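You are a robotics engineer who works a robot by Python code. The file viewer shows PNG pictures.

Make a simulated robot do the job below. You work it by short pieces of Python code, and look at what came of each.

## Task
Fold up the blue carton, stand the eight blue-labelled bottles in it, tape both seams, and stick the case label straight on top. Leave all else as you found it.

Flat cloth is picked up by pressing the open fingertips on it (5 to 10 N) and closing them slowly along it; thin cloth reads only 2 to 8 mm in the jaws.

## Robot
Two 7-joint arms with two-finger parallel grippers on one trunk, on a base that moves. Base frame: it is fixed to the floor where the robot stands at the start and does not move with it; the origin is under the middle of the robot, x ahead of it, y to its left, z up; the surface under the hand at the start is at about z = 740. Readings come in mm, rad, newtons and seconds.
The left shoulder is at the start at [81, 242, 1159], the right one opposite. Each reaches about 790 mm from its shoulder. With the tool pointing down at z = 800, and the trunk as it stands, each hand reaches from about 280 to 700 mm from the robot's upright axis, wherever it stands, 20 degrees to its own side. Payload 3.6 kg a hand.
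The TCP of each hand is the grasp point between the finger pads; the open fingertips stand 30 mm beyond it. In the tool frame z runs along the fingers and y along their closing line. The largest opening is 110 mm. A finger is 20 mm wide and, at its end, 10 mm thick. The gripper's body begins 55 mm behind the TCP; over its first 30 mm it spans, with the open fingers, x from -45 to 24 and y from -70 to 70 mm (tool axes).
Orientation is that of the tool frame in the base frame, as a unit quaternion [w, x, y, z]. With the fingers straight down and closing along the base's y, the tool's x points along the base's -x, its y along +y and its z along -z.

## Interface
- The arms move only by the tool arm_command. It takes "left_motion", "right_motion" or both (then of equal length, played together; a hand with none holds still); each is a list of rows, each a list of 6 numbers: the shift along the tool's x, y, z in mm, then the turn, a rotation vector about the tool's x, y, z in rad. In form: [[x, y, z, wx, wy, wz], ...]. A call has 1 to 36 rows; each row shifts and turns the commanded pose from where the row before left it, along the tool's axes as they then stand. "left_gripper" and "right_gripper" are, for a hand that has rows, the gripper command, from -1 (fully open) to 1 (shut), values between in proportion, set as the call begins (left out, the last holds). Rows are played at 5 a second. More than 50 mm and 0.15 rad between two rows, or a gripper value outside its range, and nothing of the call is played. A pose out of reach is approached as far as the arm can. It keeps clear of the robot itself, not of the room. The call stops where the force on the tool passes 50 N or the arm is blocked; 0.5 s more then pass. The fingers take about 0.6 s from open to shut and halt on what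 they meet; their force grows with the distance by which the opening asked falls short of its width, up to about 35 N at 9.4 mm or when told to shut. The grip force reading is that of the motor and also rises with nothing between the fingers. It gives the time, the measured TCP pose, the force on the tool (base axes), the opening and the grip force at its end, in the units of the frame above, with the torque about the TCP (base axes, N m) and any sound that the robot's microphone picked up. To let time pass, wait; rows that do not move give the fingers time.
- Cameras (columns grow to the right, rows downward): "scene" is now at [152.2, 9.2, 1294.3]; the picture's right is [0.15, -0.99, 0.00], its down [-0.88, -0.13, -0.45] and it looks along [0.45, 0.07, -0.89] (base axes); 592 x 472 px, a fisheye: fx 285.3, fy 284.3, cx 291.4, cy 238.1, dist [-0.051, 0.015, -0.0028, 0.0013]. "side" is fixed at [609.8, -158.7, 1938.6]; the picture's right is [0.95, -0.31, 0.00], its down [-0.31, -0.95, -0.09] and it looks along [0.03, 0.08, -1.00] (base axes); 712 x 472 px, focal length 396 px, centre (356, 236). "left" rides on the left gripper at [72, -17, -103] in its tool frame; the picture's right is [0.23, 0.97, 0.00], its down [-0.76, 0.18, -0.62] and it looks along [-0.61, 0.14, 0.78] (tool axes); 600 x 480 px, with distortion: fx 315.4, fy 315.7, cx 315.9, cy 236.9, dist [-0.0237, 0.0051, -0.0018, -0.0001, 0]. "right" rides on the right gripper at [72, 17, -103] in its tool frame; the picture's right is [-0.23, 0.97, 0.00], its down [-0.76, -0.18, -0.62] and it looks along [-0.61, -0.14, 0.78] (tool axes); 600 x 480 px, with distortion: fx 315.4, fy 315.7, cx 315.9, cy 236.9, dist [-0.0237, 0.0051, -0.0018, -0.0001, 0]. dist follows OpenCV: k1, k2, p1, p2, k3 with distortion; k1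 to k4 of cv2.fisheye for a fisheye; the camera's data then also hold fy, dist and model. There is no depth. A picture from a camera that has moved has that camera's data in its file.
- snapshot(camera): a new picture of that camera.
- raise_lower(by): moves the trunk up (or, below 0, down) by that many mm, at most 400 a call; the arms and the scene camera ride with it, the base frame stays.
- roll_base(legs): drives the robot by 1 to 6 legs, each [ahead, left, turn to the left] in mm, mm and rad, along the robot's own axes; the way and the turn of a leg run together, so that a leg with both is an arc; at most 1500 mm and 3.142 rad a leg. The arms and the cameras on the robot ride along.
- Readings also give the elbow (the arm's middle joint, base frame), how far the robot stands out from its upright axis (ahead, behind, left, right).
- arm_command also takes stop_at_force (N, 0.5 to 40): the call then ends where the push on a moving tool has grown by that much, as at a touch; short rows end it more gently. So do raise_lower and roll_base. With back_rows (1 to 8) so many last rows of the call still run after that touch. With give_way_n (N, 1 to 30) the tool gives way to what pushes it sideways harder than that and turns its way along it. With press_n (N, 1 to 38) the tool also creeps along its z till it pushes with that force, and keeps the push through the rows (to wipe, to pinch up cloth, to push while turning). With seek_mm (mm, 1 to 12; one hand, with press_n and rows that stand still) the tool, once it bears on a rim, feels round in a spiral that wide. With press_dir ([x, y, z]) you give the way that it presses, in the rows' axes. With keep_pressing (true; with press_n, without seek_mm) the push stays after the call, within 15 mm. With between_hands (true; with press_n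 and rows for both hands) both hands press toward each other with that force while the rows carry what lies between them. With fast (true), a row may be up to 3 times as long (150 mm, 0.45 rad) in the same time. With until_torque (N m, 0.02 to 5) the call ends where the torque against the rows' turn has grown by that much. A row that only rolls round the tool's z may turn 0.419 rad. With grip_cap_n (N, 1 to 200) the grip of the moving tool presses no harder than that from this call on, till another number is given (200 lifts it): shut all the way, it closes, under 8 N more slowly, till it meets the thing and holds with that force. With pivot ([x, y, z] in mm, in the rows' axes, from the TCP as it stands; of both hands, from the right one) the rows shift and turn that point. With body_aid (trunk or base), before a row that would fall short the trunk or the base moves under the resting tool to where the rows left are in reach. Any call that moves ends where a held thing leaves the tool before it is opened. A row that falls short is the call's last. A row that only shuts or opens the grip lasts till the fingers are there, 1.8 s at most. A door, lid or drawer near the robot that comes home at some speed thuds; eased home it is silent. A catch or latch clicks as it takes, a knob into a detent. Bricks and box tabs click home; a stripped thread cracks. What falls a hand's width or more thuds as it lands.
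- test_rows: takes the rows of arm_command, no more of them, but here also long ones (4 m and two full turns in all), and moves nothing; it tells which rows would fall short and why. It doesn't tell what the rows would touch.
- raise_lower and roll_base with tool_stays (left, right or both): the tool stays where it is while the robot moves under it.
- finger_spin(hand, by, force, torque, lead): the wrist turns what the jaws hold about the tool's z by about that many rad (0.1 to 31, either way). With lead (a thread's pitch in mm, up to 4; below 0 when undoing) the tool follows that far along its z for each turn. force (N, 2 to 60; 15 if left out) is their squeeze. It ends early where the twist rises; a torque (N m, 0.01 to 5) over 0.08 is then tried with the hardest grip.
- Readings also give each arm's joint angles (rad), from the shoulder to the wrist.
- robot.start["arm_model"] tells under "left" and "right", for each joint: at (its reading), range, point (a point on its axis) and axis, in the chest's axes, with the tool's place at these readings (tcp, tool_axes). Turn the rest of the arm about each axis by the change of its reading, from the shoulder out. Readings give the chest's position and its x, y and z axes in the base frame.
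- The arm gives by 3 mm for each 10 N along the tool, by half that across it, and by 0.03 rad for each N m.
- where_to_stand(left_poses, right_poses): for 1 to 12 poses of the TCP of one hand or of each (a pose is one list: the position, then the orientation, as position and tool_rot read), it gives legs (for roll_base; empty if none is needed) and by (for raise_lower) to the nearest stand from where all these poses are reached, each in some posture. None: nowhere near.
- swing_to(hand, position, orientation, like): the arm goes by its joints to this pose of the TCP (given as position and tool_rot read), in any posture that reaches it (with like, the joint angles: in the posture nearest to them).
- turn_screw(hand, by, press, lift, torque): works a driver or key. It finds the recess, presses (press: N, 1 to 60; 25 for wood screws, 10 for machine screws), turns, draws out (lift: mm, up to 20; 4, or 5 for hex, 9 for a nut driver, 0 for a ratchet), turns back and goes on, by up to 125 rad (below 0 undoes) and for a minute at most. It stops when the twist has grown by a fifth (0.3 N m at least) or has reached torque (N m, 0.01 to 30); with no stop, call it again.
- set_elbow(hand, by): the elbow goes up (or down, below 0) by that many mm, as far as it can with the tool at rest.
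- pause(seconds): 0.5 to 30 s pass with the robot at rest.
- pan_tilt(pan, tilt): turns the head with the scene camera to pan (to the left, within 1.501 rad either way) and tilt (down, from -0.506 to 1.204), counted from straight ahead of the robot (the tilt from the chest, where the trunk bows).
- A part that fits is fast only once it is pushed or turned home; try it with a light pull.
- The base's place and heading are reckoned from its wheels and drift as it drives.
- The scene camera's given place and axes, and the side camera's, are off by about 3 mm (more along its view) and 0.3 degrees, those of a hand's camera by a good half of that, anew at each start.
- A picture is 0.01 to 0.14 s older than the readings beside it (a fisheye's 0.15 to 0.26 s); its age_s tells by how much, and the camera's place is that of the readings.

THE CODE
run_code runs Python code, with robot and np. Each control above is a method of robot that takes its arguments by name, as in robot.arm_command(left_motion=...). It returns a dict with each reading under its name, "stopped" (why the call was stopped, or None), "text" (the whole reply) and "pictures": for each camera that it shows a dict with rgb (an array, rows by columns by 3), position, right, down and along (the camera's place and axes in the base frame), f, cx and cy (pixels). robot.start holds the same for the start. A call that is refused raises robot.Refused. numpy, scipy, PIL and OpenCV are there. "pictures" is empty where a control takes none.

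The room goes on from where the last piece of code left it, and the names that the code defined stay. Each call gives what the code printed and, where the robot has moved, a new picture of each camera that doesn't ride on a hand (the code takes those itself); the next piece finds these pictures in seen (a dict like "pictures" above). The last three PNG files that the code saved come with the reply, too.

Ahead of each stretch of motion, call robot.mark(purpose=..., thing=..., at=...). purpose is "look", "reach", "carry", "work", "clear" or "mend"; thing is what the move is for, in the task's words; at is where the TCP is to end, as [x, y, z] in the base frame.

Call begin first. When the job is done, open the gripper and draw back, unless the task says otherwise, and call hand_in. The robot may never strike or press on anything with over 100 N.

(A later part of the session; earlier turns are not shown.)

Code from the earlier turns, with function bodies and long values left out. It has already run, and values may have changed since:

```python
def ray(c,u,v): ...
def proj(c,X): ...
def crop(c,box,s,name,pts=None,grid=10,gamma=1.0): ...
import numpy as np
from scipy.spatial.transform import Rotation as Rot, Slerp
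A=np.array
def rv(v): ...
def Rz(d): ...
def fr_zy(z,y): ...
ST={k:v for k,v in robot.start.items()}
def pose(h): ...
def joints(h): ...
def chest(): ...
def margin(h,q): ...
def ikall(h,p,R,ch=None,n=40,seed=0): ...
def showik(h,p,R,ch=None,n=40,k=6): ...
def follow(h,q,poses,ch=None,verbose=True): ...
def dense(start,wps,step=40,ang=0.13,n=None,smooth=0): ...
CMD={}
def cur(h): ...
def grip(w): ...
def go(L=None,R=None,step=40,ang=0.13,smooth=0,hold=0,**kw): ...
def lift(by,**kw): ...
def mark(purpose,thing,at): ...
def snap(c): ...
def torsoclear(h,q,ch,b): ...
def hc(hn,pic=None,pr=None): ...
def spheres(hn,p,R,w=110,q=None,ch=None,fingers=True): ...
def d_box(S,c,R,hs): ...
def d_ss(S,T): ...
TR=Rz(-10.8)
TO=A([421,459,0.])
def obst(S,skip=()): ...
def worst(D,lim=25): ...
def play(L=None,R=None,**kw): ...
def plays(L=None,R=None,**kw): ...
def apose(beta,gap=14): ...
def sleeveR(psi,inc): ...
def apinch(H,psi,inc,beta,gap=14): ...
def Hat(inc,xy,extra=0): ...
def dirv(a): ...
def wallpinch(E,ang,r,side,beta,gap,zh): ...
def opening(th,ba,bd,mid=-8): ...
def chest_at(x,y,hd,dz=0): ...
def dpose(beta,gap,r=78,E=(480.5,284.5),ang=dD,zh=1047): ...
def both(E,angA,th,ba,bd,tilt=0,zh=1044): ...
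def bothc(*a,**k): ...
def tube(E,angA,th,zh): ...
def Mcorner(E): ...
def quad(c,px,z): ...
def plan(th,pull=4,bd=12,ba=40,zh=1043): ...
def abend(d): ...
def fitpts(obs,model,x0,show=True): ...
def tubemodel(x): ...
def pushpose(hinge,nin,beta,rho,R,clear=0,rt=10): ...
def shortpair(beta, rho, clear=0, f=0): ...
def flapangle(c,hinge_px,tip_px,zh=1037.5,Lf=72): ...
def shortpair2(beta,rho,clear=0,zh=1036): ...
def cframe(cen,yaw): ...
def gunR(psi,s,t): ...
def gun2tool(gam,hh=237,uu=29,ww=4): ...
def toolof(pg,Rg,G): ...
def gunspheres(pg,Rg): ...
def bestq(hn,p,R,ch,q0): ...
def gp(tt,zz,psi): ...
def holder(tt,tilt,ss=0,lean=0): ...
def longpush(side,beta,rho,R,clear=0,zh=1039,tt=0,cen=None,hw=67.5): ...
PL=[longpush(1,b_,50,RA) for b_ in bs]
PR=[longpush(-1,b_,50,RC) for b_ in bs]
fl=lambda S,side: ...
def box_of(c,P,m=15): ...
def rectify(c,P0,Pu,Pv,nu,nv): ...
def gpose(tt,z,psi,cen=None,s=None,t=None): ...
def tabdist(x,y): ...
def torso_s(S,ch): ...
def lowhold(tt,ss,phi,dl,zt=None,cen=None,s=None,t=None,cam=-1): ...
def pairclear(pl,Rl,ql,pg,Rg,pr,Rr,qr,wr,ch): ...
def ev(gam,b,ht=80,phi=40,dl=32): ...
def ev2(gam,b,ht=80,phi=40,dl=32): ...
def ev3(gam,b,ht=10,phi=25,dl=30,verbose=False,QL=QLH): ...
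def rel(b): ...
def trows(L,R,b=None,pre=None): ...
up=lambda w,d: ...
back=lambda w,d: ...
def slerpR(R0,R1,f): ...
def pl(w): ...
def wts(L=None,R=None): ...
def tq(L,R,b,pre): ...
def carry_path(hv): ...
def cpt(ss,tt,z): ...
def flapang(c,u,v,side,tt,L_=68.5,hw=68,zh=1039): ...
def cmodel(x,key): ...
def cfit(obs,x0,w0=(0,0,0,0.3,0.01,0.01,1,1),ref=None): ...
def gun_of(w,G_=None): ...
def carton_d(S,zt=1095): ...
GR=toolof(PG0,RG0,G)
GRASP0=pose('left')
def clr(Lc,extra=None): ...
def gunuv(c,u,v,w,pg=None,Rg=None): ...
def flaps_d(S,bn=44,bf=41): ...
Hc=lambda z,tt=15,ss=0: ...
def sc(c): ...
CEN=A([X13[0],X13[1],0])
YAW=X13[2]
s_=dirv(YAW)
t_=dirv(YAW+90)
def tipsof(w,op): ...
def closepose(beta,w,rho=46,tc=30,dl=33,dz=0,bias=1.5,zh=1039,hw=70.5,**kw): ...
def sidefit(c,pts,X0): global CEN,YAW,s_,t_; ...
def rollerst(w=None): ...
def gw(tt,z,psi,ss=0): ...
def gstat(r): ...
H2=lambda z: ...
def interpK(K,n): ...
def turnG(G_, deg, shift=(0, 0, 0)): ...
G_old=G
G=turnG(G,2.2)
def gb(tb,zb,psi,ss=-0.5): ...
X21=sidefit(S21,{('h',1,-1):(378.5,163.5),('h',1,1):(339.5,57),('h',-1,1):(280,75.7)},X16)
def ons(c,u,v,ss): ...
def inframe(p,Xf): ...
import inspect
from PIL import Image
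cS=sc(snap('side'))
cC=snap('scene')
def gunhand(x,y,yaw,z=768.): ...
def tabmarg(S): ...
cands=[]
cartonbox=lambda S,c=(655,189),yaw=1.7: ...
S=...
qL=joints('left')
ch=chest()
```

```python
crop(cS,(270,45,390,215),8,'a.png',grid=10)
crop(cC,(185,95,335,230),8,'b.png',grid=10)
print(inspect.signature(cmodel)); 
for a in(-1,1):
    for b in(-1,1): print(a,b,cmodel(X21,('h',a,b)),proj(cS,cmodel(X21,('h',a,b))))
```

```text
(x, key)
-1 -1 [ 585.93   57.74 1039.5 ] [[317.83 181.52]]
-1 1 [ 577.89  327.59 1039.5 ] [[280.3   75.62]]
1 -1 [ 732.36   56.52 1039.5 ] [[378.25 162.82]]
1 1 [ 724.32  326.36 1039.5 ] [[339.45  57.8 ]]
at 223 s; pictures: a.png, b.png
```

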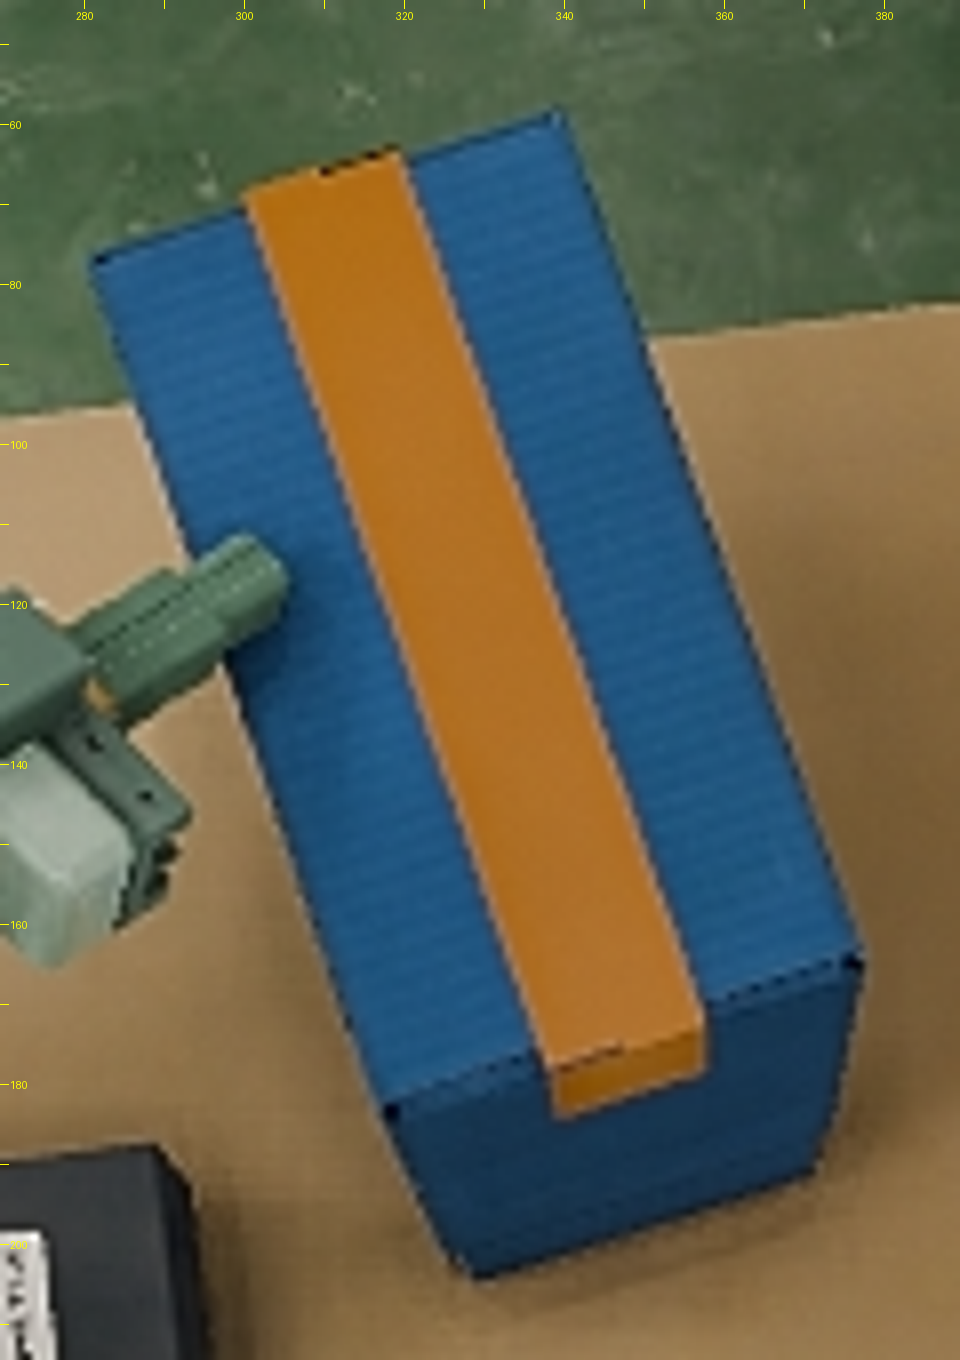

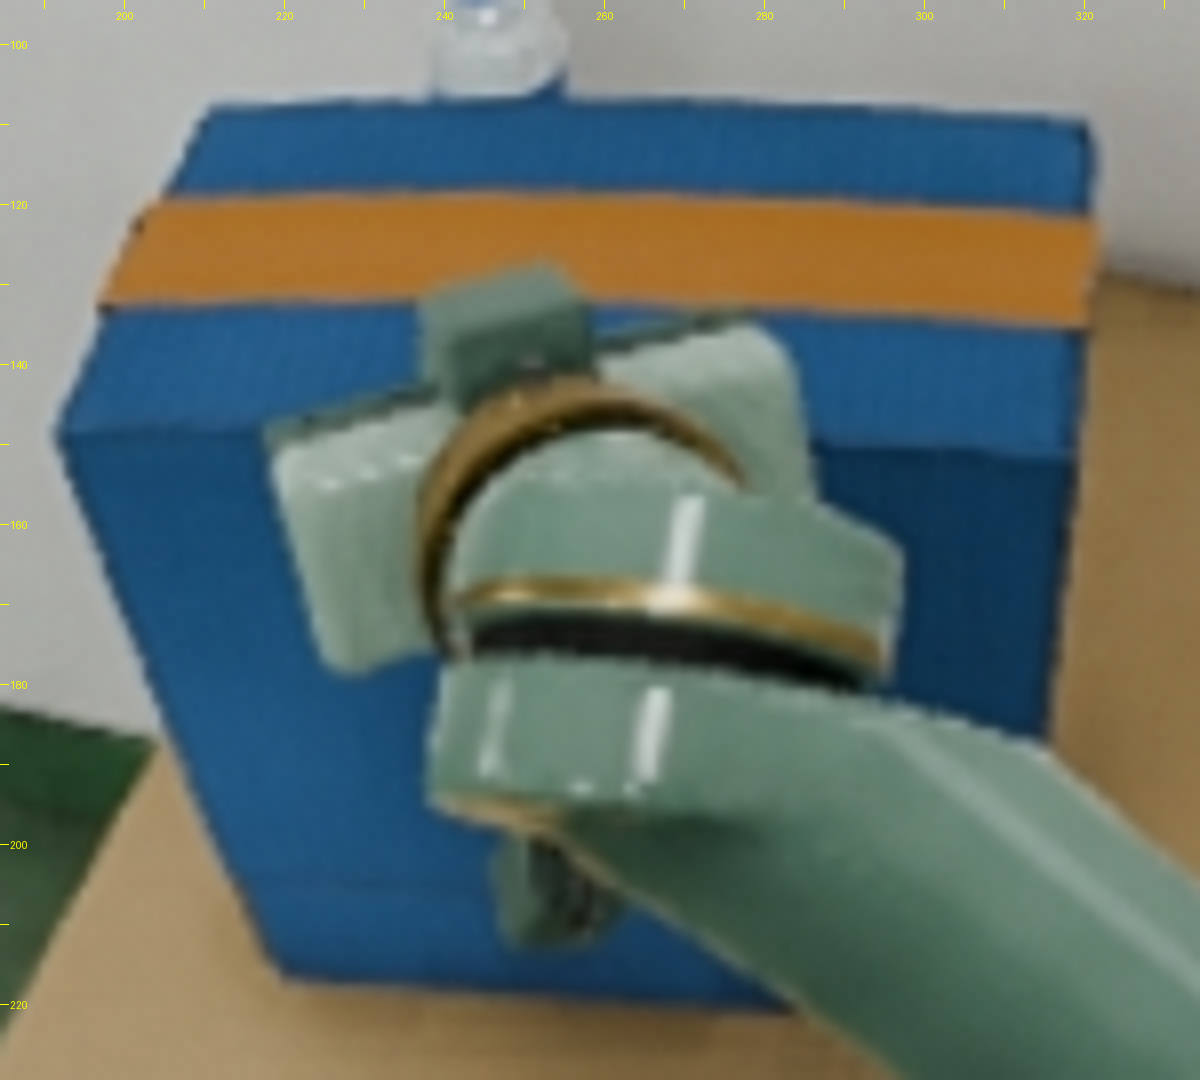

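```python
X22=sidefit(cS,{('h',-1,1):(280.4,76.2),('h',1,1):(339.6,57.5),('h',1,-1):(377.6,163.5),('h',-1,-1):(317.5,183.3)},X21)
print(X22,CEN,YAW)
Z=A([0,0,1.])
HT=137.3
def tipoff(p):
    # distance of the fingertip's support plane from the tip-centre line (z=25) for pitch p
    return 5*abs(np.sin(np.radians(p)))+5
def turnpose(hn,C,yaw,th,p,dirn,ysg,gap=0):
    """C grip axis centre; th roll 0..180; p pitch toward open end; gap>0 off the wall"""
    s=Rz(yaw)@A([1,0,0.]); t=Rz(yaw)@A([0,1,0.]); sg=1 if hn=='left' else -1
    Rr=rv(t*np.radians(th)*dirn); e1=Rr@s; w=Rr@(-Z)
    z=-sg*t*np.cos(np.radians(p))+w*np.sin(np.radians(p))
    R=fr_zy(z,ysg*e1)
    c=C+sg*t*(HT+gap+tipoff(p))
    return c-25*z,R
def cartonS(C,yaw,th,dirn,dg):
    s=Rz(yaw)@A([1,0,0.]); t=Rz(yaw)@A([0,1,0.]); Rr=rv(t*np.radians(th)*dirn); e1=Rr@s; w=Rr@(-Z)
    P=[C+e1*a+t*b+w*c for a in(-73,0,73) for b in(-137,-68,0,68,137) for c in np.linspace(-dg,299-dg,6)]
    return np.c_[A(P),np.zeros(len(P))]
GP=(405,180,0)
SG=gunspheres(A([GP[0],GP[1],768.]),Rz(GP[2]))
def turnkeys(C0,y0,C1,y1,dg,zm,p0,p1,N=30,pm=0):
    out=[]
    for f in np.linspace(0,1,N+1):
        th=180*np.interp(f,[0,.1,.2,.8,.9,1],[0,0,.06,.94,1,1])
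        g=np.interp(f,[0,.06,.3,.7,.94,1],[0,0,.55,.9,1,1])
        z=np.interp(f,[0,.1,.2,.3,.68,.8,.9,1],[C0[2],C0[2]+35,zm-15,zm,zm,zm-25,C1[2]+45,C1[2]])
        C=C0+(C1-C0)*g; C[2]=z
        p=np.interp(f,[0,.15,.5,.72,.9,1],[p0,p0,pm+8,pm,-p1,-p1])
        out.append((C,y0+(y1-y0)*g,th,p))
    return out
dg=125
C0=A([CEN[0],CEN[1],1039-dg]); C1=A([635,125,740.+dg])
for dz in(150,50):
  ch=chest_at(82.1,67.8,-0.042,dz)
  for dirn in(1,-1):
    K=turnkeys(C0,YAW,C1,0,dg,1000,42,40)
    print('dz',dz,'dirn',dirn,'carton',min(min(obst(cartonS(C,y,th,dirn,dg),('gun','table')).values()) for C,y,th,p in K), [round(cartonS(C,y,th,dirn,dg)[:,2].min()) for C,y,th,p in K])
    for hn in('left','right'):
        for ysg in(1,-1):
            P=[turnpose(hn,C,y,th,p,dirn,ysg) for C,y,th,p in K]
            sols=ikall(hn,*P[0],ch,n=16)
            for q in sols[:4]:
                o=follow(hn,q,P,ch,verbose=False); Q=A([x[0] for x in o])
                if max(x[1] for x in o)<1 and max(x[2] for x in o)<.01:
                    D={}
                    for (pp,RR),qq in zip(P,Q):
                        for k,v in obst(spheres(hn,pp,RR,70,qq,ch),('gun',)).items(): D[k]=min(D.get(k,1e9),v)
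                    print('  ',hn,ysg,'start',q,'end',Q[-1],'mm %.2f'%np.delete(A([margin(hn,x) for x in Q]).min(0),3).min(),'q4min %.2f'%Q[:,3].min(),'|q6|min %.2f'%np.abs(Q[:,5]).min(),worst(D,40))
```

```text
[650.9 184.6   1.3  -0.8  90.6  88.4  73.2 135.1]
[[ 0.2 -0.1 -0.  -0.1]
 [ 0.3  0.3 -0.2 -0.3]]
[650.86 184.61   1.27  -0.84  90.58  88.4   73.24 135.1 ] [650.86 184.61   0.  ] 1.2665563703192506
dz 150 dirn 1 carton 43.67592446093757 [740, 752, 763, 775, 783, 791, 800, 802, 807, 817, 827, 840, 857, 878, 901, 927, 909, 893, 879, 868, 861, 852, 844, 840, 839, 820, 802, 785, 770, 755, 740]
dz 150 dirn -1 carton 53.76789377118302 [740, 752, 763, 775, 783, 791, 800, 802, 807, 817, 827, 840, 857, 878, 901, 927, 909, 893, 879, 868, 861, 852, 844, 840, 839, 820, 802, 785, 770, 755, 740]
dz 50 dirn 1 carton 43.67592446093757 [740, 752, 763, 775, 783, 791, 800, 802, 807, 817, 827, 840, 857, 878, 901, 927, 909, 893, 879, 868, 861, 852, 844, 840, 839, 820, 802, 785, 770, 755, 740]
   left -1 start [ 1.14  0.88 -1.1   1.13 -1.5   1.55 -1.96] end [ 1.22  0.83 -1.45  1.17 -1.17  1.24  1.2 ] mm 0.52 q4min 0.50 |q6|min 1.24 {}
   right 1 start [ 1.28  0.37 -1.29  1.1  -1.56  1.25 -1.53] end [ 1.29  0.53 -1.54  1.14 -1.2   1.07  1.43] mm 0.67 q4min 0.59 |q6|min 1.02 {'card': -40, 'B1': -14}
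   right -1 start [ 1.    0.19 -0.65  1.1   1.88 -1.69 -0.64] end [ 0.92  0.37 -0.74  1.14  2.01 -1.55  2.31] mm 0.33 q4min 0.59 |q6|min 1.55 {'card': -40, 'B1': 1}
   right -1 start [ 1.84  0.17 -2.52  1.1  -2.62 -0.89 -1.66] end [ 1.75  0.32 -2.53  1.14 -2.6  -0.89  1.3 ] mm 0.02 q4min 0.59 |q6|min 0.88 {'card': -40, 'B1': 1}
dz 50 dirn -1 carton 53.76789377118302 [740, 752, 763, 775, 783, 791, 800, 802, 807, 817, 827, 840, 857, 878, 901, 927, 909, 893, 879, 868, 861, 852, 844, 840, 839, 820, 802, 785, 770, 755, 740]
   left 1 start [ 1.32  0.92 -1.43  1.13 -1.24  1.42  1.15] end [ 1.05  0.8  -1.12  1.17 -1.46  1.38 -1.9 ] mm 1.07 q4min 1.00 |q6|min 1.01 {}
   left -1 start [ 0.93  0.76 -0.63  1.13  2.34 -1.8   2.27] end [ 0.73  0.5  -0.3   1.17  2.06 -1.91 -0.82] mm 0.22 q4min 1.00 |q6|min 1.46 {}
   right 1 start [ 1.12  0.3  -0.96  1.1   2.06 -1.46  2.42] end [ 0.83  0.25 -0.47  1.14  1.86 -1.76 -0.76] mm 0.49 q4min 1.06 |q6|min 1.06 {'card': -10, 'B1': 1}
   right 1 start [ 1.85  0.17 -2.54  1.1  -2.6  -0.9   1.47] end [ 1.74  0.32 -2.51  1.14 -2.62 -0.88 -1.82] mm 0.02 q4min 1.06 |q6|min 0.53 {'card': -10, 'B1': 1}
   right -1 start [ 1.39  0.39 -1.52  1.1  -1.31  1.12  1.59] end [ 1.14  0.5  -1.24  1.14 -1.52  1.23 -1.67] mm 0.79 q4min 1.06 |q6|min 0.73 {'card': -10, 'B1': 1}
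at 223 s; pictures: none, as the robot has not moved
```

```python
def turnkeys(C0,y0,C1,y1,Cm,p0,p1,N=30,pm=0):
    from scipy.interpolate import PchipInterpolator as PI
    th=PI([0,.08,.18,.82,.92,1],[0,0,10,170,180,180])
    xy=PI([0,.05,.35,.65,.95,1],[C0[:2],C0[:2],Cm[:2],Cm[:2],C1[:2],C1[:2]])
    z=PI([0,.1,.2,.32,.68,.8,.9,1],[C0[2],C0[2]+35,Cm[2]-25,Cm[2],Cm[2],Cm[2]-25,C1[2]+38,C1[2]])
    pp=PI([0,.12,.5,.66,.9,1],[p0,p0,pm+10,pm,-p1,-p1])
    return [(np.r_[xy(f),z(f)],y0+(y1-y0)*f,float(th(f)),float(pp(f))) for f in np.linspace(0,1,N+1)]
def evalturn(K,dg,dz,dirn=-1,verbose=True,ys=(-1,1),q0=None):
    ch=chest_at(82.1,67.8,-0.042,dz)
    q0=q0 or {'left':A([0.93,0.76,-0.63,1.13,2.34,-1.8,2.27]),'right':A([1.12,0.3,-0.96,1.1,2.06,-1.46,2.42])}
    cs=[cartonS(C,y,th,dirn,dg) for C,y,th,p in K]
    print('carton',worst({k:min(obst(S,('gun','table'))[k] for S in cs) for k in obst(cs[0],('gun','table'))},60),'gun',round(min(d_ss(S,SG) for S in cs)),'low',[round(S[:,2].min()) for S in cs])
    for hn,ysg in zip(('left','right'),ys):
        P=[turnpose(hn,C,y,th,p,dirn,ysg) for C,y,th,p in K]
        o=follow(hn,bestq(hn,*P[0],ch,q0[hn])[0] if isinstance(bestq(hn,*P[0],ch,q0[hn]),tuple) else bestq(hn,*P[0],ch,q0[hn]),P,ch)
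        for i,((pp,RR),x) in enumerate(zip(P,o)):
            S=spheres(hn,pp,RR,70,x[0],ch); D=obst(S,('gun',)); D['gun']=d_ss(S,SG)
            if verbose and i%2==0: print('    ',i,round(K[i][2]),round(K[i][3]),x[0],'%.1f'%x[1],worst(D,45))
dg=145
C0=A([CEN[0],CEN[1],1039-dg]); C1=A([632,170,740.+dg])
K=turnkeys(C0,YAW,C1,0,A([590,165,990.]),42,42)
evalturn(K,dg,30)
```

```text
carton {'disp': 28} gun 27 low [740, 752, 763, 774, 783, 792, 799, 805, 813, 820, 826, 835, 849, 868, 891, 917, 892, 871, 854, 841, 833, 827, 821, 814, 807, 799, 788, 777, 765, 752, 740]
   left err 0.0 0.000 minmarg [1.47 0.85 1.89 0.74 0.06 0.61 0.66] end [ 0.79  0.68 -0.38  1.25  2.23 -1.93 -0.75] jump 0.16
     0 0 42 [ 0.94  0.78 -0.64  1.16  2.35 -1.78  2.27] 0.0 {}
     2 0 42 [ 0.97  0.82 -0.67  1.2   2.39 -1.79  2.32] 0.0 {}
     4 4 42 [ 0.95  0.9  -0.66  1.36  2.38 -1.7   2.33] 0.0 {}
     6 13 39 [ 0.81  1.   -0.56  1.58  2.35 -1.51  2.21] 0.0 {}
     8 25 34 [ 0.58  1.04 -0.36  1.73  2.34 -1.33  1.97] 0.0 {}
     10 41 27 [ 0.35  0.92 -0.09  1.77  2.37 -1.33  1.66] 0.0 {}
     12 60 19 [ 0.32  0.68  0.09  1.68  2.43 -1.55  1.35] 0.0 {}
     14 80 13 [ 0.38  0.52  0.19  1.55  2.54 -1.81  1.05] 0.0 {}
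     16 100 8 [ 0.46  0.46  0.22  1.44  2.65 -2.01  0.76] 0.0 {}
     18 120 4 [ 0.51  0.45  0.19  1.35  2.73 -2.13  0.45] 0.0 {}
     20 139 -1 [ 0.58  0.5   0.11  1.29  2.79 -2.2   0.15] 0.0 {}
     22 155 -13 [ 0.7   0.6  -0.07  1.23  2.78 -2.25 -0.12] 0.0 {}
     24 167 -28 [ 0.81  0.68 -0.25  1.25  2.61 -2.2  -0.35] 0.0 {}
     26 176 -40 [ 0.84  0.7  -0.34  1.32  2.37 -2.08 -0.52] 0.0 {}
     28 180 -42 [ 0.81  0.69 -0.36  1.3   2.26 -1.98 -0.67] 0.0 {}
     30 180 -42 [ 0.79  0.68 -0.38  1.25  2.23 -1.93 -0.75] 0.0 {}
   right err 0.0 0.000 minmarg [1.72 0.57 1.47 0.66 0.55 0.97 0.48] end [ 0.91  0.27 -0.64  1.29  1.86 -1.68 -0.57] jump 0.29
     0 0 42 [ 1.15  0.33 -1.02  1.13  2.09 -1.41  2.42] 0.0 {'card': 25, 'B1': 30}
     2 0 42 [ 1.2   0.36 -1.04  1.19  2.11 -1.42  2.48] 0.0 {'card': 38, 'B1': 43}
     4 4 42 [ 1.22  0.44 -1.08  1.35  2.09 -1.34  2.52] 0.0 {}
     6 13 39 [ 1.19  0.57 -1.09  1.59  1.99 -1.16  2.48] 0.0 {}
     8 25 34 [ 1.09  0.68 -1.04  1.78  1.89 -0.96  2.3 ] 0.0 {}
     10 41 27 [ 0.91  0.71 -0.91  1.85  1.89 -0.8   1.89] 0.0 {'N2': 26}
     12 60 19 [ 0.71  0.61 -0.7   1.79  2.06 -0.86  1.32] 0.0 {'N2': 8}
     14 80 13 [ 0.59  0.43 -0.48  1.67  2.2  -1.12  0.87] 0.0 {'N2': 40}
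     16 100 8 [ 0.57  0.28 -0.32  1.56  2.26 -1.39  0.53] 0.0 {}
     18 120 4 [ 0.59  0.2  -0.23  1.48  2.3  -1.59  0.24] 0.0 {'card': 41}
     20 139 -1 [ 0.64  0.17 -0.21  1.43  2.31 -1.74 -0.01] 0.0 {'card': 32}
     22 155 -13 [ 0.77  0.2  -0.29  1.36  2.29 -1.86 -0.18] 0.0 {'card': 29}
     24 167 -28 [ 0.9   0.24 -0.44  1.34  2.16 -1.9  -0.28] 0.0 {'card': 40}
     26 176 -40 [ 0.95  0.26 -0.57  1.36  1.98 -1.84 -0.37] 0.0 {}
     28 180 -42 [ 0.93  0.27 -0.61  1.34  1.89 -1.74 -0.49] 0.0 {'card': 36, 'B1': 39}
     30 180 -42 [ 0.91  0.27 -0.64  1.29  1.86 -1.68 -0.57] 0.0 {'card': 25, 'B1': 23}
at 223 s; pictures: none, as the robot has not moved
```

```python
K=turnkeys(C0,YAW,C1,0,A([585,175,1030.]),45,45,pm=3)
evalturn(K,dg,90)
ch=chest()
cartonbox=lambda S: d_box(S,A([CEN[0],CEN[1],890.]),Rz(YAW),A([74,138,150]))
GP=(403,182,0); SG=gunspheres(A([GP[0],GP[1],768.]),Rz(GP[2]))
PG=gunhand(*GP)
pL,RL=pose('left')
WL=[(A([520,500,1170.]),slerpR(RL,PG[1],.42)),(A([445,420,990.]),slerpR(RL,PG[1],.92)),up(PG,90),up(PG,9)]
pR,RR_=pose('right')
HR=up(turnpose('right',C0,YAW,0,45,-1,1,gap=22),60)
print(HR[0], np.degrees(np.linalg.norm(Rot.from_matrix(RR_.T@HR[1]).as_rotvec())), Rot.from_matrix(RR_.T@HR[1]).as_rotvec())
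```

```text
carton {'disp': 45} gun 31 low [740, 748, 760, 774, 795, 821, 839, 846, 854, 860, 866, 875, 889, 908, 931, 957, 932, 911, 894, 881, 873, 868, 862, 855, 847, 829, 800, 777, 762, 748, 740]
   left err 0.0 0.000 minmarg [1.42 0.82 2.03 0.78 0.06 0.55 0.71] end [ 0.76  0.55 -0.34  1.04  2.04 -1.92 -0.91] jump 0.18
     0 0 45 [ 0.86  0.61 -0.51  0.94  2.14 -1.83  2.16] 0.0 {}
     2 0 45 [ 0.87  0.64 -0.53  1.    2.18 -1.85  2.22] 0.0 {}
     4 4 45 [ 0.83  0.76 -0.54  1.24  2.22 -1.78  2.29] 0.0 {}
     6 13 42 [ 0.74  0.91 -0.48  1.52  2.25 -1.6   2.25] 0.0 {}
     8 25 37 [ 0.51  0.97 -0.3   1.69  2.25 -1.41  2.01] 0.0 {}
     10 41 30 [ 0.3   0.86 -0.06  1.73  2.29 -1.37  1.67] 0.0 {}
     12 60 22 [ 0.27  0.65  0.11  1.64  2.37 -1.55  1.32] 0.0 {}
     14 80 16 [ 0.33  0.49  0.21  1.5   2.5  -1.81  1.  ] 0.0 {}
     16 100 11 [ 0.41  0.43  0.25  1.36  2.61 -2.02  0.7 ] 0.0 {}
     18 120 7 [ 0.48  0.42  0.24  1.26  2.71 -2.16  0.4 ] 0.0 {}
     20 139 2 [ 0.55  0.47  0.15  1.17  2.79 -2.25  0.1 ] 0.0 {}
     22 155 -11 [ 0.68  0.56 -0.05  1.1   2.78 -2.31 -0.17] 0.0 {}
     24 167 -29 [ 0.8   0.63 -0.25  1.13  2.57 -2.25 -0.4 ] 0.0 {}
     26 176 -43 [ 0.79  0.61 -0.33  1.17  2.23 -2.08 -0.64] 0.0 {}
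     28 180 -45 [ 0.76  0.57 -0.33  1.11  2.07 -1.96 -0.83] 0.0 {}
     30 180 -45 [ 0.76  0.55 -0.34  1.04  2.04 -1.92 -0.91] 0.0 {}
   right err 0.0 0.000 minmarg [1.65 0.52 1.63 0.69 0.57 0.96 0.48] end [ 0.86  0.18 -0.62  1.06  1.75 -1.62 -0.76] jump 0.31
     0 0 45 [ 1.03  0.17 -0.86  0.87  1.92 -1.49  2.27] 0.0 {'card': 34, 'B1': 37}
     2 0 45 [ 1.05  0.2  -0.87  0.94  1.93 -1.51  2.35] 0.0 {}
     4 4 45 [ 1.05  0.31 -0.91  1.2   1.93 -1.46  2.47] 0.0 {}
     6 13 42 [ 1.04  0.47 -0.94  1.52  1.87 -1.32  2.52] 0.0 {}
     8 25 37 [ 0.94  0.57 -0.89  1.73  1.76 -1.11  2.37] 0.0 {}
     10 41 30 [ 0.76  0.6  -0.79  1.82  1.73 -0.92  1.97] 0.0 {}
     12 60 22 [ 0.61  0.52 -0.64  1.76  1.92 -0.88  1.36] 0.0 {}
     14 80 16 [ 0.51  0.37 -0.46  1.63  2.11 -1.09  0.84] 0.0 {}
     16 100 11 [ 0.5   0.23 -0.31  1.51  2.21 -1.35  0.46] 0.0 {}
     18 120 7 [ 0.52  0.15 -0.22  1.42  2.26 -1.56  0.15] 0.0 {}
     20 139 2 [ 0.58  0.12 -0.19  1.34  2.29 -1.72 -0.11] 0.0 {}
     22 155 -11 [ 0.72  0.15 -0.27  1.26  2.26 -1.86 -0.27] 0.0 {}
     24 167 -29 [ 0.87  0.2  -0.43  1.23  2.11 -1.9  -0.35] 0.0 {}
     26 176 -43 [ 0.89  0.2  -0.56  1.2   1.87 -1.81 -0.51] 0.0 {}
     28 180 -45 [ 0.87  0.19 -0.6   1.12  1.76 -1.68 -0.68] 0.0 {'card': 39, 'B1': 42}
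     30 180 -45 [ 0.86  0.18 -0.62  1.06  1.75 -1.62 -0.76] 0.0 {'card': 30, 'B1': 29}
[654.96  -0.86 971.68] 143.41322970279614 [0.4  1.15 2.18]
at 223 s; pictures: none, as the robot has not moved
```

```python
WR=[(pR+A([-6,-6,22]),RR_),(A([545,95,1075.]),slerpR(RR_,HR[1],.35)),(A([590,-5,1045.]),slerpR(RR_,HR[1],.75)),(HR[0]+A([-12,-4,25]),HR[1]),HR]
N=max(len(dense(cur('left'),WL,32,.11)),len(dense(cur('right'),WR,32,.11)))
EL=dense(cur('left'),WL,32,.11,N,40); ER=dense(cur('right'),WR,32,.11,N,25); print(N)
oL=follow('left',joints('left'),EL,ch); oR=follow('right',joints('right'),ER,ch)
for i in range(N):
    Sg=gunspheres(*gun_of(EL[i])); SL=spheres('left',*EL[i],22,oL[i][0],ch); SR=spheres('right',*ER[i],min(70,i*25),oR[i][0],ch)
    print(i,'gun-carton',round(cartonbox(Sg)),'L-carton',round(cartonbox(SL)),'R-carton',round(cartonbox(SR)),'gun-R',round(d_ss(Sg,SR)),worst(obst(Sg,('gun',)),40),worst(obst(SR,('gun',)),40),oR[i][0])
play(EL,ER,test=True);
```

```text
25
   left err 0.0 0.000 minmarg [1.43 0.8  1.75 0.49 0.76 1.72 0.97] end [ 0.28  0.9  -0.78  1.31  1.95 -1.12  1.79] jump 0.12
   right err 0.0 0.000 minmarg [1.77 0.3  1.52 0.63 0.95 0.89 0.63] end [ 1.03  0.11 -0.74  0.66  1.89 -1.57  2.16] jump 0.23
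0 gun-carton 82 L-carton 229 R-carton 16 gun-R 170 {} {} [ 0.64 -0.1  -1.05  1.64  0.13 -1.28  1.1 ]
1 gun-carton 75 L-carton 223 R-carton 18 gun-R 164 {} {} [ 0.64 -0.09 -1.02  1.69  0.22 -1.38  1.19]
2 gun-carton 69 L-carton 218 R-carton 13 gun-R 160 {} {} [ 0.64 -0.08 -1.    1.72  0.29 -1.47  1.28]
3 gun-carton 64 L-carton 213 R-carton 7 gun-R 158 {} {} [ 0.63 -0.07 -0.97  1.76  0.37 -1.55  1.37]
4 gun-carton 61 L-carton 208 R-carton 3 gun-R 166 {} {} [ 0.63 -0.05 -0.94  1.79  0.45 -1.63  1.45]
5 gun-carton 64 L-carton 203 R-carton 2 gun-R 175 {} {} [ 0.62 -0.04 -0.91  1.82  0.53 -1.71  1.54]
6 gun-carton 72 L-carton 199 R-carton 4 gun-R 186 {} {} [ 0.62 -0.03 -0.88  1.85  0.62 -1.78  1.64]
7 gun-carton 74 L-carton 191 R-carton 8 gun-R 195 {} {} [ 0.62 -0.01 -0.84  1.87  0.71 -1.85  1.73]
8 gun-carton 68 L-carton 180 R-carton 15 gun-R 201 {} {} [ 0.62  0.   -0.8   1.89  0.8  -1.91  1.82]
9 gun-carton 57 L-carton 166 R-carton 16 gun-R 206 {} {} [ 0.63  0.02 -0.77  1.88  0.89 -1.95  1.91]
10 gun-carton 47 L-carton 154 R-carton 16 gun-R 211 {} {} [ 0.65  0.05 -0.74  1.86  0.98 -1.97  1.99]
11 gun-carton 41 L-carton 143 R-carton 17 gun-R 217 {} {} [ 0.68  0.08 -0.72  1.83  1.07 -1.97  2.07]
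12 gun-carton 38 L-carton 136 R-carton 17 gun-R 224 {} {} [ 0.7   0.11 -0.71  1.8   1.16 -1.97  2.14]
13 gun-carton 37 L-carton 133 R-carton 13 gun-R 232 {} {} [ 0.73  0.15 -0.7   1.76  1.25 -1.95  2.2 ]
14 gun-carton 39 L-carton 132 R-carton 9 gun-R 242 {} {} [ 0.76  0.19 -0.69  1.72  1.33 -1.92  2.25]
15 gun-carton 42 L-carton 131 R-carton 4 gun-R 252 {} {} [ 0.78  0.23 -0.7   1.68  1.41 -1.88  2.3 ]
16 gun-carton 45 L-carton 131 R-carton 2 gun-R 255 {} {} [ 0.81  0.26 -0.7   1.63  1.49 -1.84  2.34]
17 gun-carton 47 L-carton 130 R-carton 9 gun-R 256 {} {} [ 0.84  0.3  -0.72  1.58  1.57 -1.8   2.36]
18 gun-carton 49 L-carton 126 R-carton 15 gun-R 256 {} {} [ 0.86  0.31 -0.73  1.5   1.63 -1.75  2.37]
19 gun-carton 49 L-carton 116 R-carton 17 gun-R 255 {} {} [ 0.89  0.31 -0.75  1.4   1.69 -1.7   2.37]
20 gun-carton 49 L-carton 109 R-carton 19 gun-R 256 {} {} [ 0.92  0.29 -0.77  1.29  1.74 -1.65  2.37]
21 gun-carton 49 L-carton 105 R-carton 21 gun-R 261 {'disp': 37} {} [ 0.94  0.27 -0.78  1.18  1.8  -1.62  2.36]
22 gun-carton 49 L-carton 104 R-carton 23 gun-R 273 {'disp': 25} {} [ 0.97  0.25 -0.78  1.05  1.86 -1.6   2.34]
23 gun-carton 50 L-carton 104 R-carton 24 gun-R 287 {'table': 33, 'disp': 25} {} [ 0.99  0.2  -0.77  0.89  1.91 -1.59  2.31]
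24 gun-carton 50 L-carton 104 R-carton 21 gun-R 295 {'table': 5, 'disp': 25} {} [ 1.03  0.11 -0.74  0.66  1.89 -1.57  2.16]
test 25 rows: every row is in reach
at 223 s; pictures: scene, side
```

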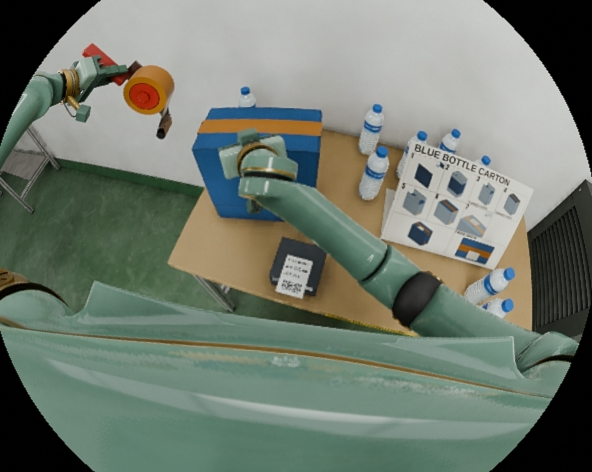

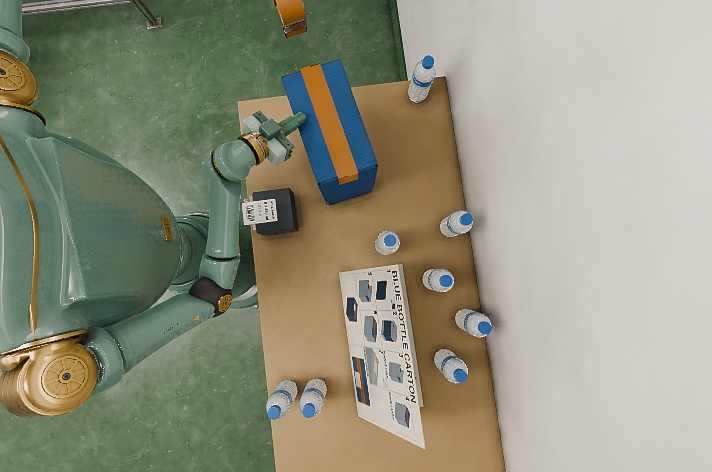

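```python
WR=[(pR+A([-10,-8,32]),RR_),(A([535,95,1110.]),slerpR(RR_,HR[1],.35)),(A([585,-15,1075.]),slerpR(RR_,HR[1],.75)),(HR[0]+A([-12,-8,35]),HR[1]),HR]
N=max(len(dense(cur('left'),WL,32,.11)),len(dense(cur('right'),WR,32,.11)))
EL=dense(cur('left'),WL,32,.11,N,40); ER=dense(cur('right'),WR,32,.11,N,25); print(N)
oR=follow('right',joints('right'),ER,ch)
cl_=[round(cartonbox(spheres('right',*ER[i],min(70,i*25),oR[i][0],ch))) for i in range(N)]; print(cl_)
assert min(cl_)>14
mark('carry','tape gun',PG[0])
r=plays(EL,ER,rg=grip(70))
print(gun_of(pose('left')))
```

```text
26
   right err 0.0 0.000 minmarg [1.8  0.3  1.52 0.56 0.87 0.75 0.57] end [ 1.05  0.13 -0.82  0.66  1.96 -1.53  2.15] jump 0.22
[20, 31, 30, 27, 26, 26, 29, 34, 38, 39, 35, 31, 31, 33, 38, 38, 34, 34, 34, 29, 26, 26, 27, 28, 27, 21]
test 26 rows: every row is in reach
t 228.9 stopped: None left joints allow a turn about the tool's z of: [4.887, -1.222] right joints allow a turn about the tool's z of: [0.873, -5.061] stops so far: 1, the hardest at 52 N
  left [440.8, 383.1, 786.4] F [-0.3, -0.1, -3.7] T [0.35, 0.07, 0.0] open 21.9 35.1 q [ 0.29  0.91 -0.8   1.32  1.95 -1.11  1.78]
  right [652.8, -0.2, 965.3] F [0.7, 0.6, 0.5] T [-0.03, 0.01, 0.02] open 70.1 0.1 q [ 0.92 -0.11 -0.01  0.7   1.32 -1.87  2.2 ]
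   err left [ 1.3 -1.4 -1.6] 0.006
   err right [-2.16  0.66 -6.38] 0.018
(array([403.12, 180.82, 775.37]), array([[ 1.  ,  0.01, -0.  ],
       [-0.01,  1.  , -0.  ],
       [ 0.  ,  0.  ,  1.  ]]))
at 229 s; pictures: scene, side
```

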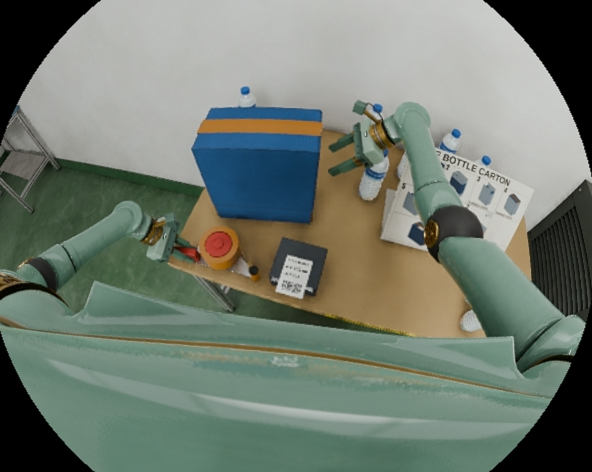

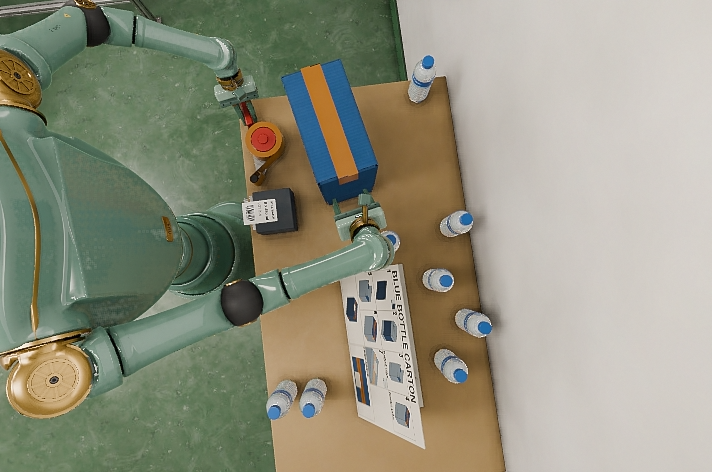

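```python
CMD.pop('right',None)
print(ST['right_elbow'],ST['left_elbow'])
r=go(L=[up(PG,-3)],step=3,stop_at_force=5)
print(gun_of(pose('left')))
cS=sc(snap('side')); crop(cS,(215,75,325,245),7,'a.png',grid=10)
cl=snap('left'); Image.fromarray(cl['rgb']).save('b.png')
```

```text
[367.1, -153.2, 1131.8] [210.1, 536.0, 1110.4]
t 230.3 stopped: stopped in row 4 (left hand): the force on the tool changed by as much as was asked; the commanded pose now lies on the row's line, as far along as the tool got left joints allow a turn about the tool's z of: [4.887, -1.222] stops so far: 1, the hardest at 52 N stopped in row 4 (left hand): the force on the tool changed by as much as was asked; the commanded pose now lies on the row's line, as far along as the tool got
  left [439.9, 384.2, 780.9] F [0.4, -0.2, -3.7] T [0.36, 0.07, 0.0] open 21.9 35.3 q [ 0.29  0.89 -0.8   1.28  1.97 -1.11  1.76]
   err left [ 0.4 -0.3  4.9] 0.007
(array([402.49, 181.81, 771.06]), array([[ 1.  ,  0.  ,  0.  ],
       [-0.  ,  1.  ,  0.01],
       [-0.  , -0.01,  1.  ]]))
at 230 s; pictures: scene, side, a.png, b.png
```

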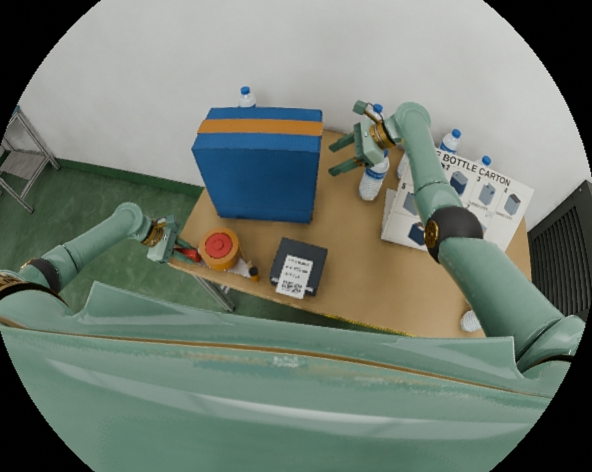

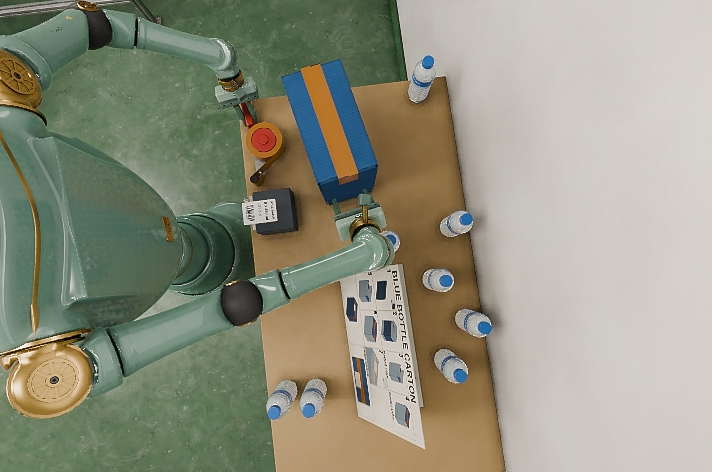

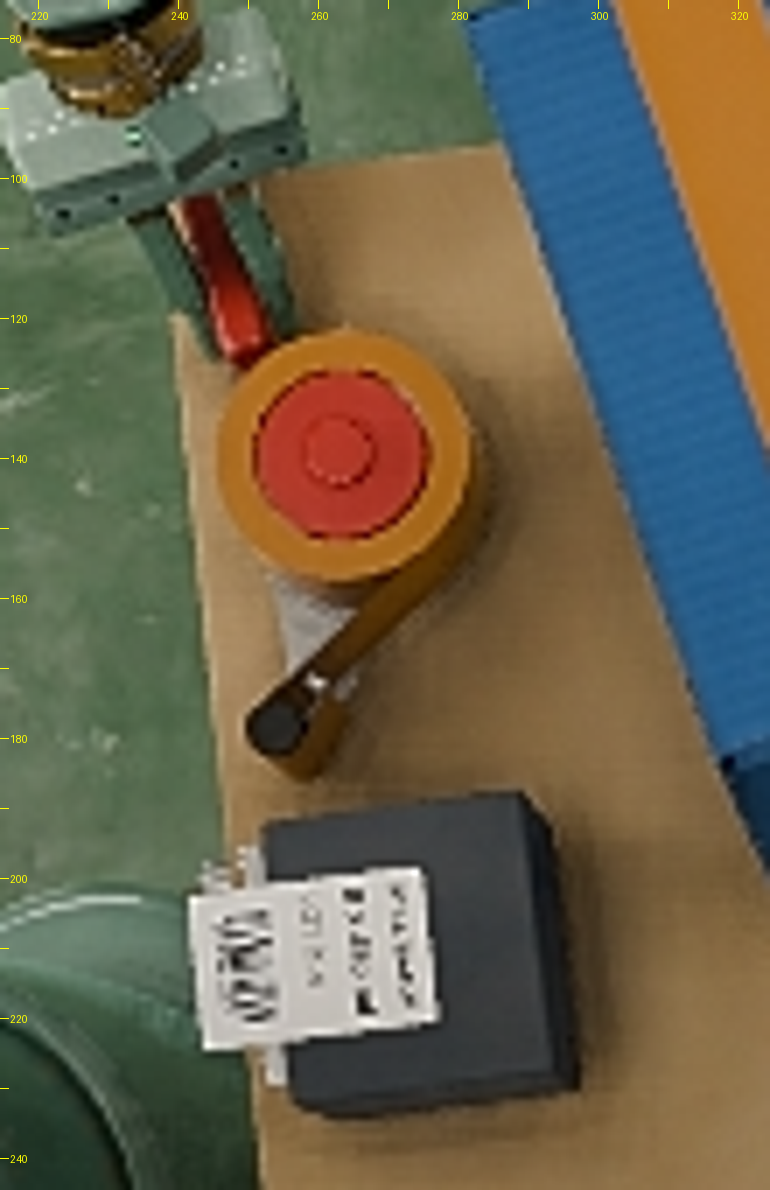

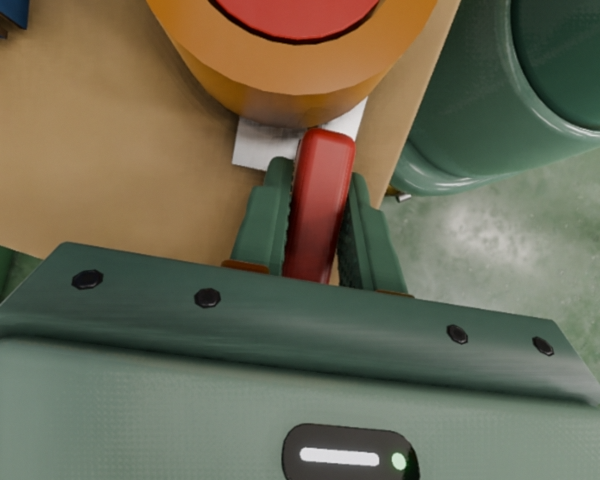

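```python
r=go(L=[(pose('left')[0]+A([0,0,-2.5]),PG[1])],step=3,hold=1)
PG2=pose('left'); print(gun_of(PG2))
HL=up(turnpose('left',C0,YAW,0,45,-1,-1,gap=22),54)
mark('clear','tape gun',HL[0])
p0_,R0_=cur('left')
WL=[(p0_-R0_[:,2]*45+A([0,0,10]),R0_),(A([520,430,910.]),slerpR(R0_,HL[1],.5)),(HL[0]+A([-25,14,0]),HL[1]),HL]
EL=[(p0_,R0_)]*2+dense(cur('left'),WL,35,.11,None,30)
print([round(cartonbox(spheres('left',*e,70))) for e in EL],[round(d_ss(spheres('left',*e,70),SG)) for e in EL])
r=plays(EL,lg=grip(70))
```

```text
t 230.8 stopped: None left joints allow a turn about the tool's z of: [4.887, -1.222] stops so far: 1, the hardest at 52 N
  left [441.5, 384.4, 779.8] F [-1.1, -0.8, 2.7] T [0.05, -0.02, 0.04] open 21.9 35.1 q [ 0.29  0.88 -0.79  1.27  1.97 -1.11  1.76]
   err left [1.6 0.2 1.4] 0.007
(array([405.27, 181.78, 770.24]), array([[ 1.  , -0.  ,  0.  ],
       [ 0.  ,  1.  ,  0.01],
       [-0.  , -0.01,  1.  ]]))
[99, 99, 106, 105, 95, 87, 83, 75, 63, 50, 36, 21] [16, 16, 18, 25, 40, 64, 91, 116, 138, 152, 169, 182]
test 12 rows: every row is in reach
t 235.1 stopped: None left joints allow a turn about the tool's z of: [5.061, -1.047] stops so far: 1, the hardest at 52 N
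  left [648.3, 369.1, 964.6] F [0.5, -0.1, 0.3] T [0.02, 0.04, 0.01] open 69.8 0.1 q [ 1.01  0.61 -0.81  0.63  2.32 -1.77  1.95]
   err left [ 1.54 -0.98 -1.08] 0.009
at 235 s; pictures: scene, side
```

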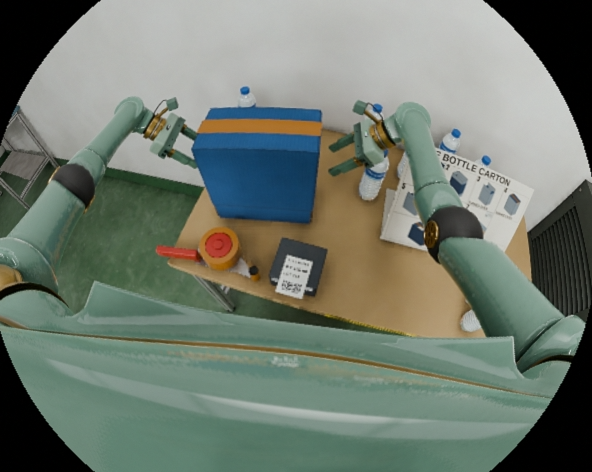

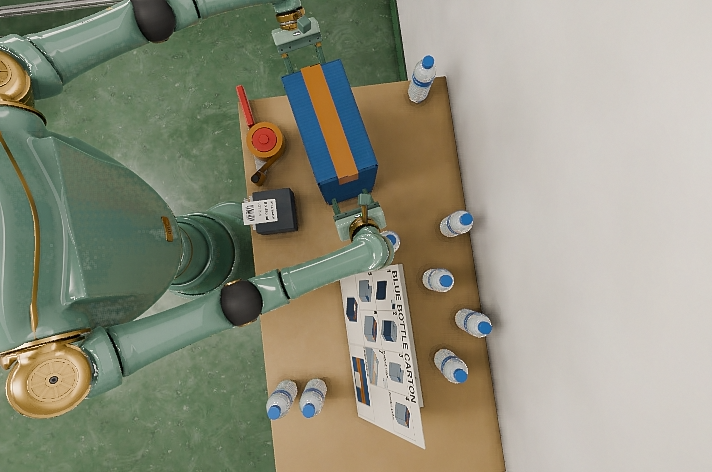

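```python
cl=hc('left'); cr=hc('right')
Image.fromarray(np.concatenate([cl['rgb'],cr['rgb']],1)).resize((1800,720),Image.LANCZOS).save('a.png')
cS=sc(snap('side')); cS_gun=cS
for c,nm in((cl,'L'),(cr,'R')):
    sg=1 if nm=='L' else -1
    print(nm,[proj(c,cpt(a,sg*137.3,z)).round() for a in(-73,73) for z in(1039,812,740)])
```

```text
L [array([[721.,  32.]]), array([[375., 210.]]), array([[353., 221.]]), array([[  -1., -227.]]), array([[215., 177.]]), array([[225., 196.]])]
R [array([[-50.,  45.]]), array([[267., 214.]]), array([[287., 225.]]), array([[ 664., -216.]]), array([[426., 180.]]), array([[415., 198.]])]
at 235 s; pictures: a.png
```

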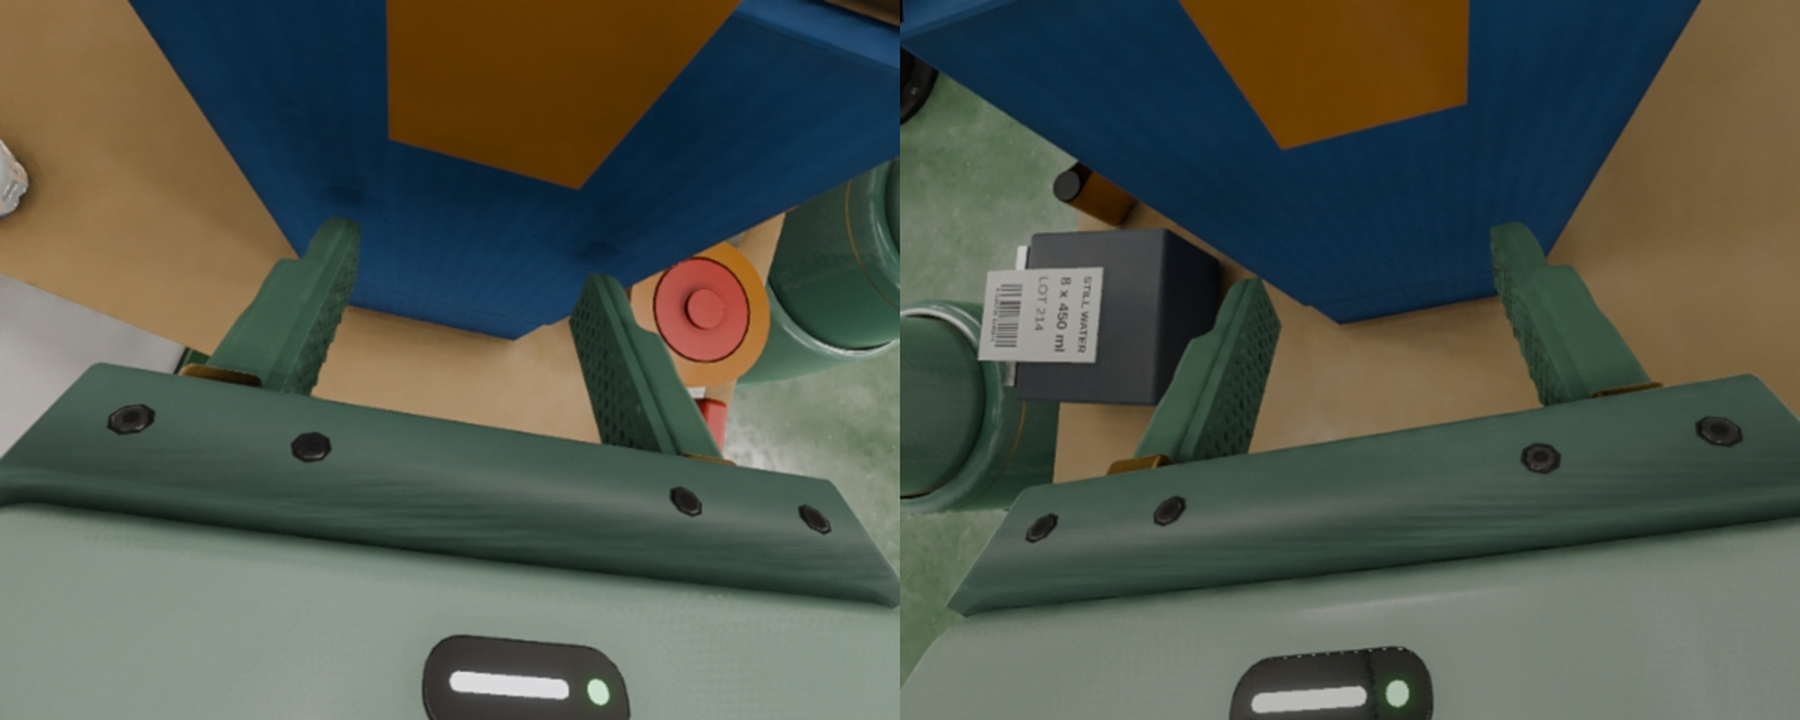

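```python
def ont(c,u,v,tt):
    d=ray(c,u,v); d=A(d).reshape(-1); p=A(c['position']); k=(tt-(p-CEN)@t_)/(d@t_); X=p+k*d
    return A([(X-CEN)@s_,(X-CEN)@t_,X[2]])
print(ont(cl,259.3,93.3,137.5),ont(cl,386.7,126,137.5),ont(cr,254.7,99.3,-137.5),ont(cr,378,68.7,-137.5))
GL=turnpose('left',C0,YAW,0,45,-1,-1); GR=turnpose('right',C0,YAW,0,45,-1,1)
mark('reach','blue carton',GL[0])
r=lift(-54)
print(pose('left')[0]-GL[0],pose('right')[0]-GR[0],ST['left_elbow'],ST['right_elbow'])
PL=[turnpose('left',C,y,th,p,-1,-1,gap=-2) for C,y,th,p in K]; PR=[turnpose('right',C,y,th,p,-1,1,gap=-2) for C,y,th,p in K]
play(PL,PR,test=True);
```

```text
Traceback (most recent call last):
  File "code158", line 5, in <module>
    print(ont(cl,259.3,93.3,137.5),ont(cl,386.7,126,137.5),ont(cr,254.7,99.3,-137.5),ont(cr,378,68.7,-137.5))
          ~~~^^^^^^^^^^^^^^^^^^^^^
  File "code158", line 3, in ont
    d=ray(c,u,v); d=A(d).reshape(-1); p=A(c['position']); k=(tt-(p-CEN)@t_)/(d@t_); X=p+k*d
                                                                             ~^~~
ValueError: matmul: Input operand 1 has a mismatch in its core dimension 0, with gufunc signature (n?,k),(k,m?)->(n?,m?) (size 3 is different from 6)
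at 235 s; pictures: none, as the robot has not moved
```

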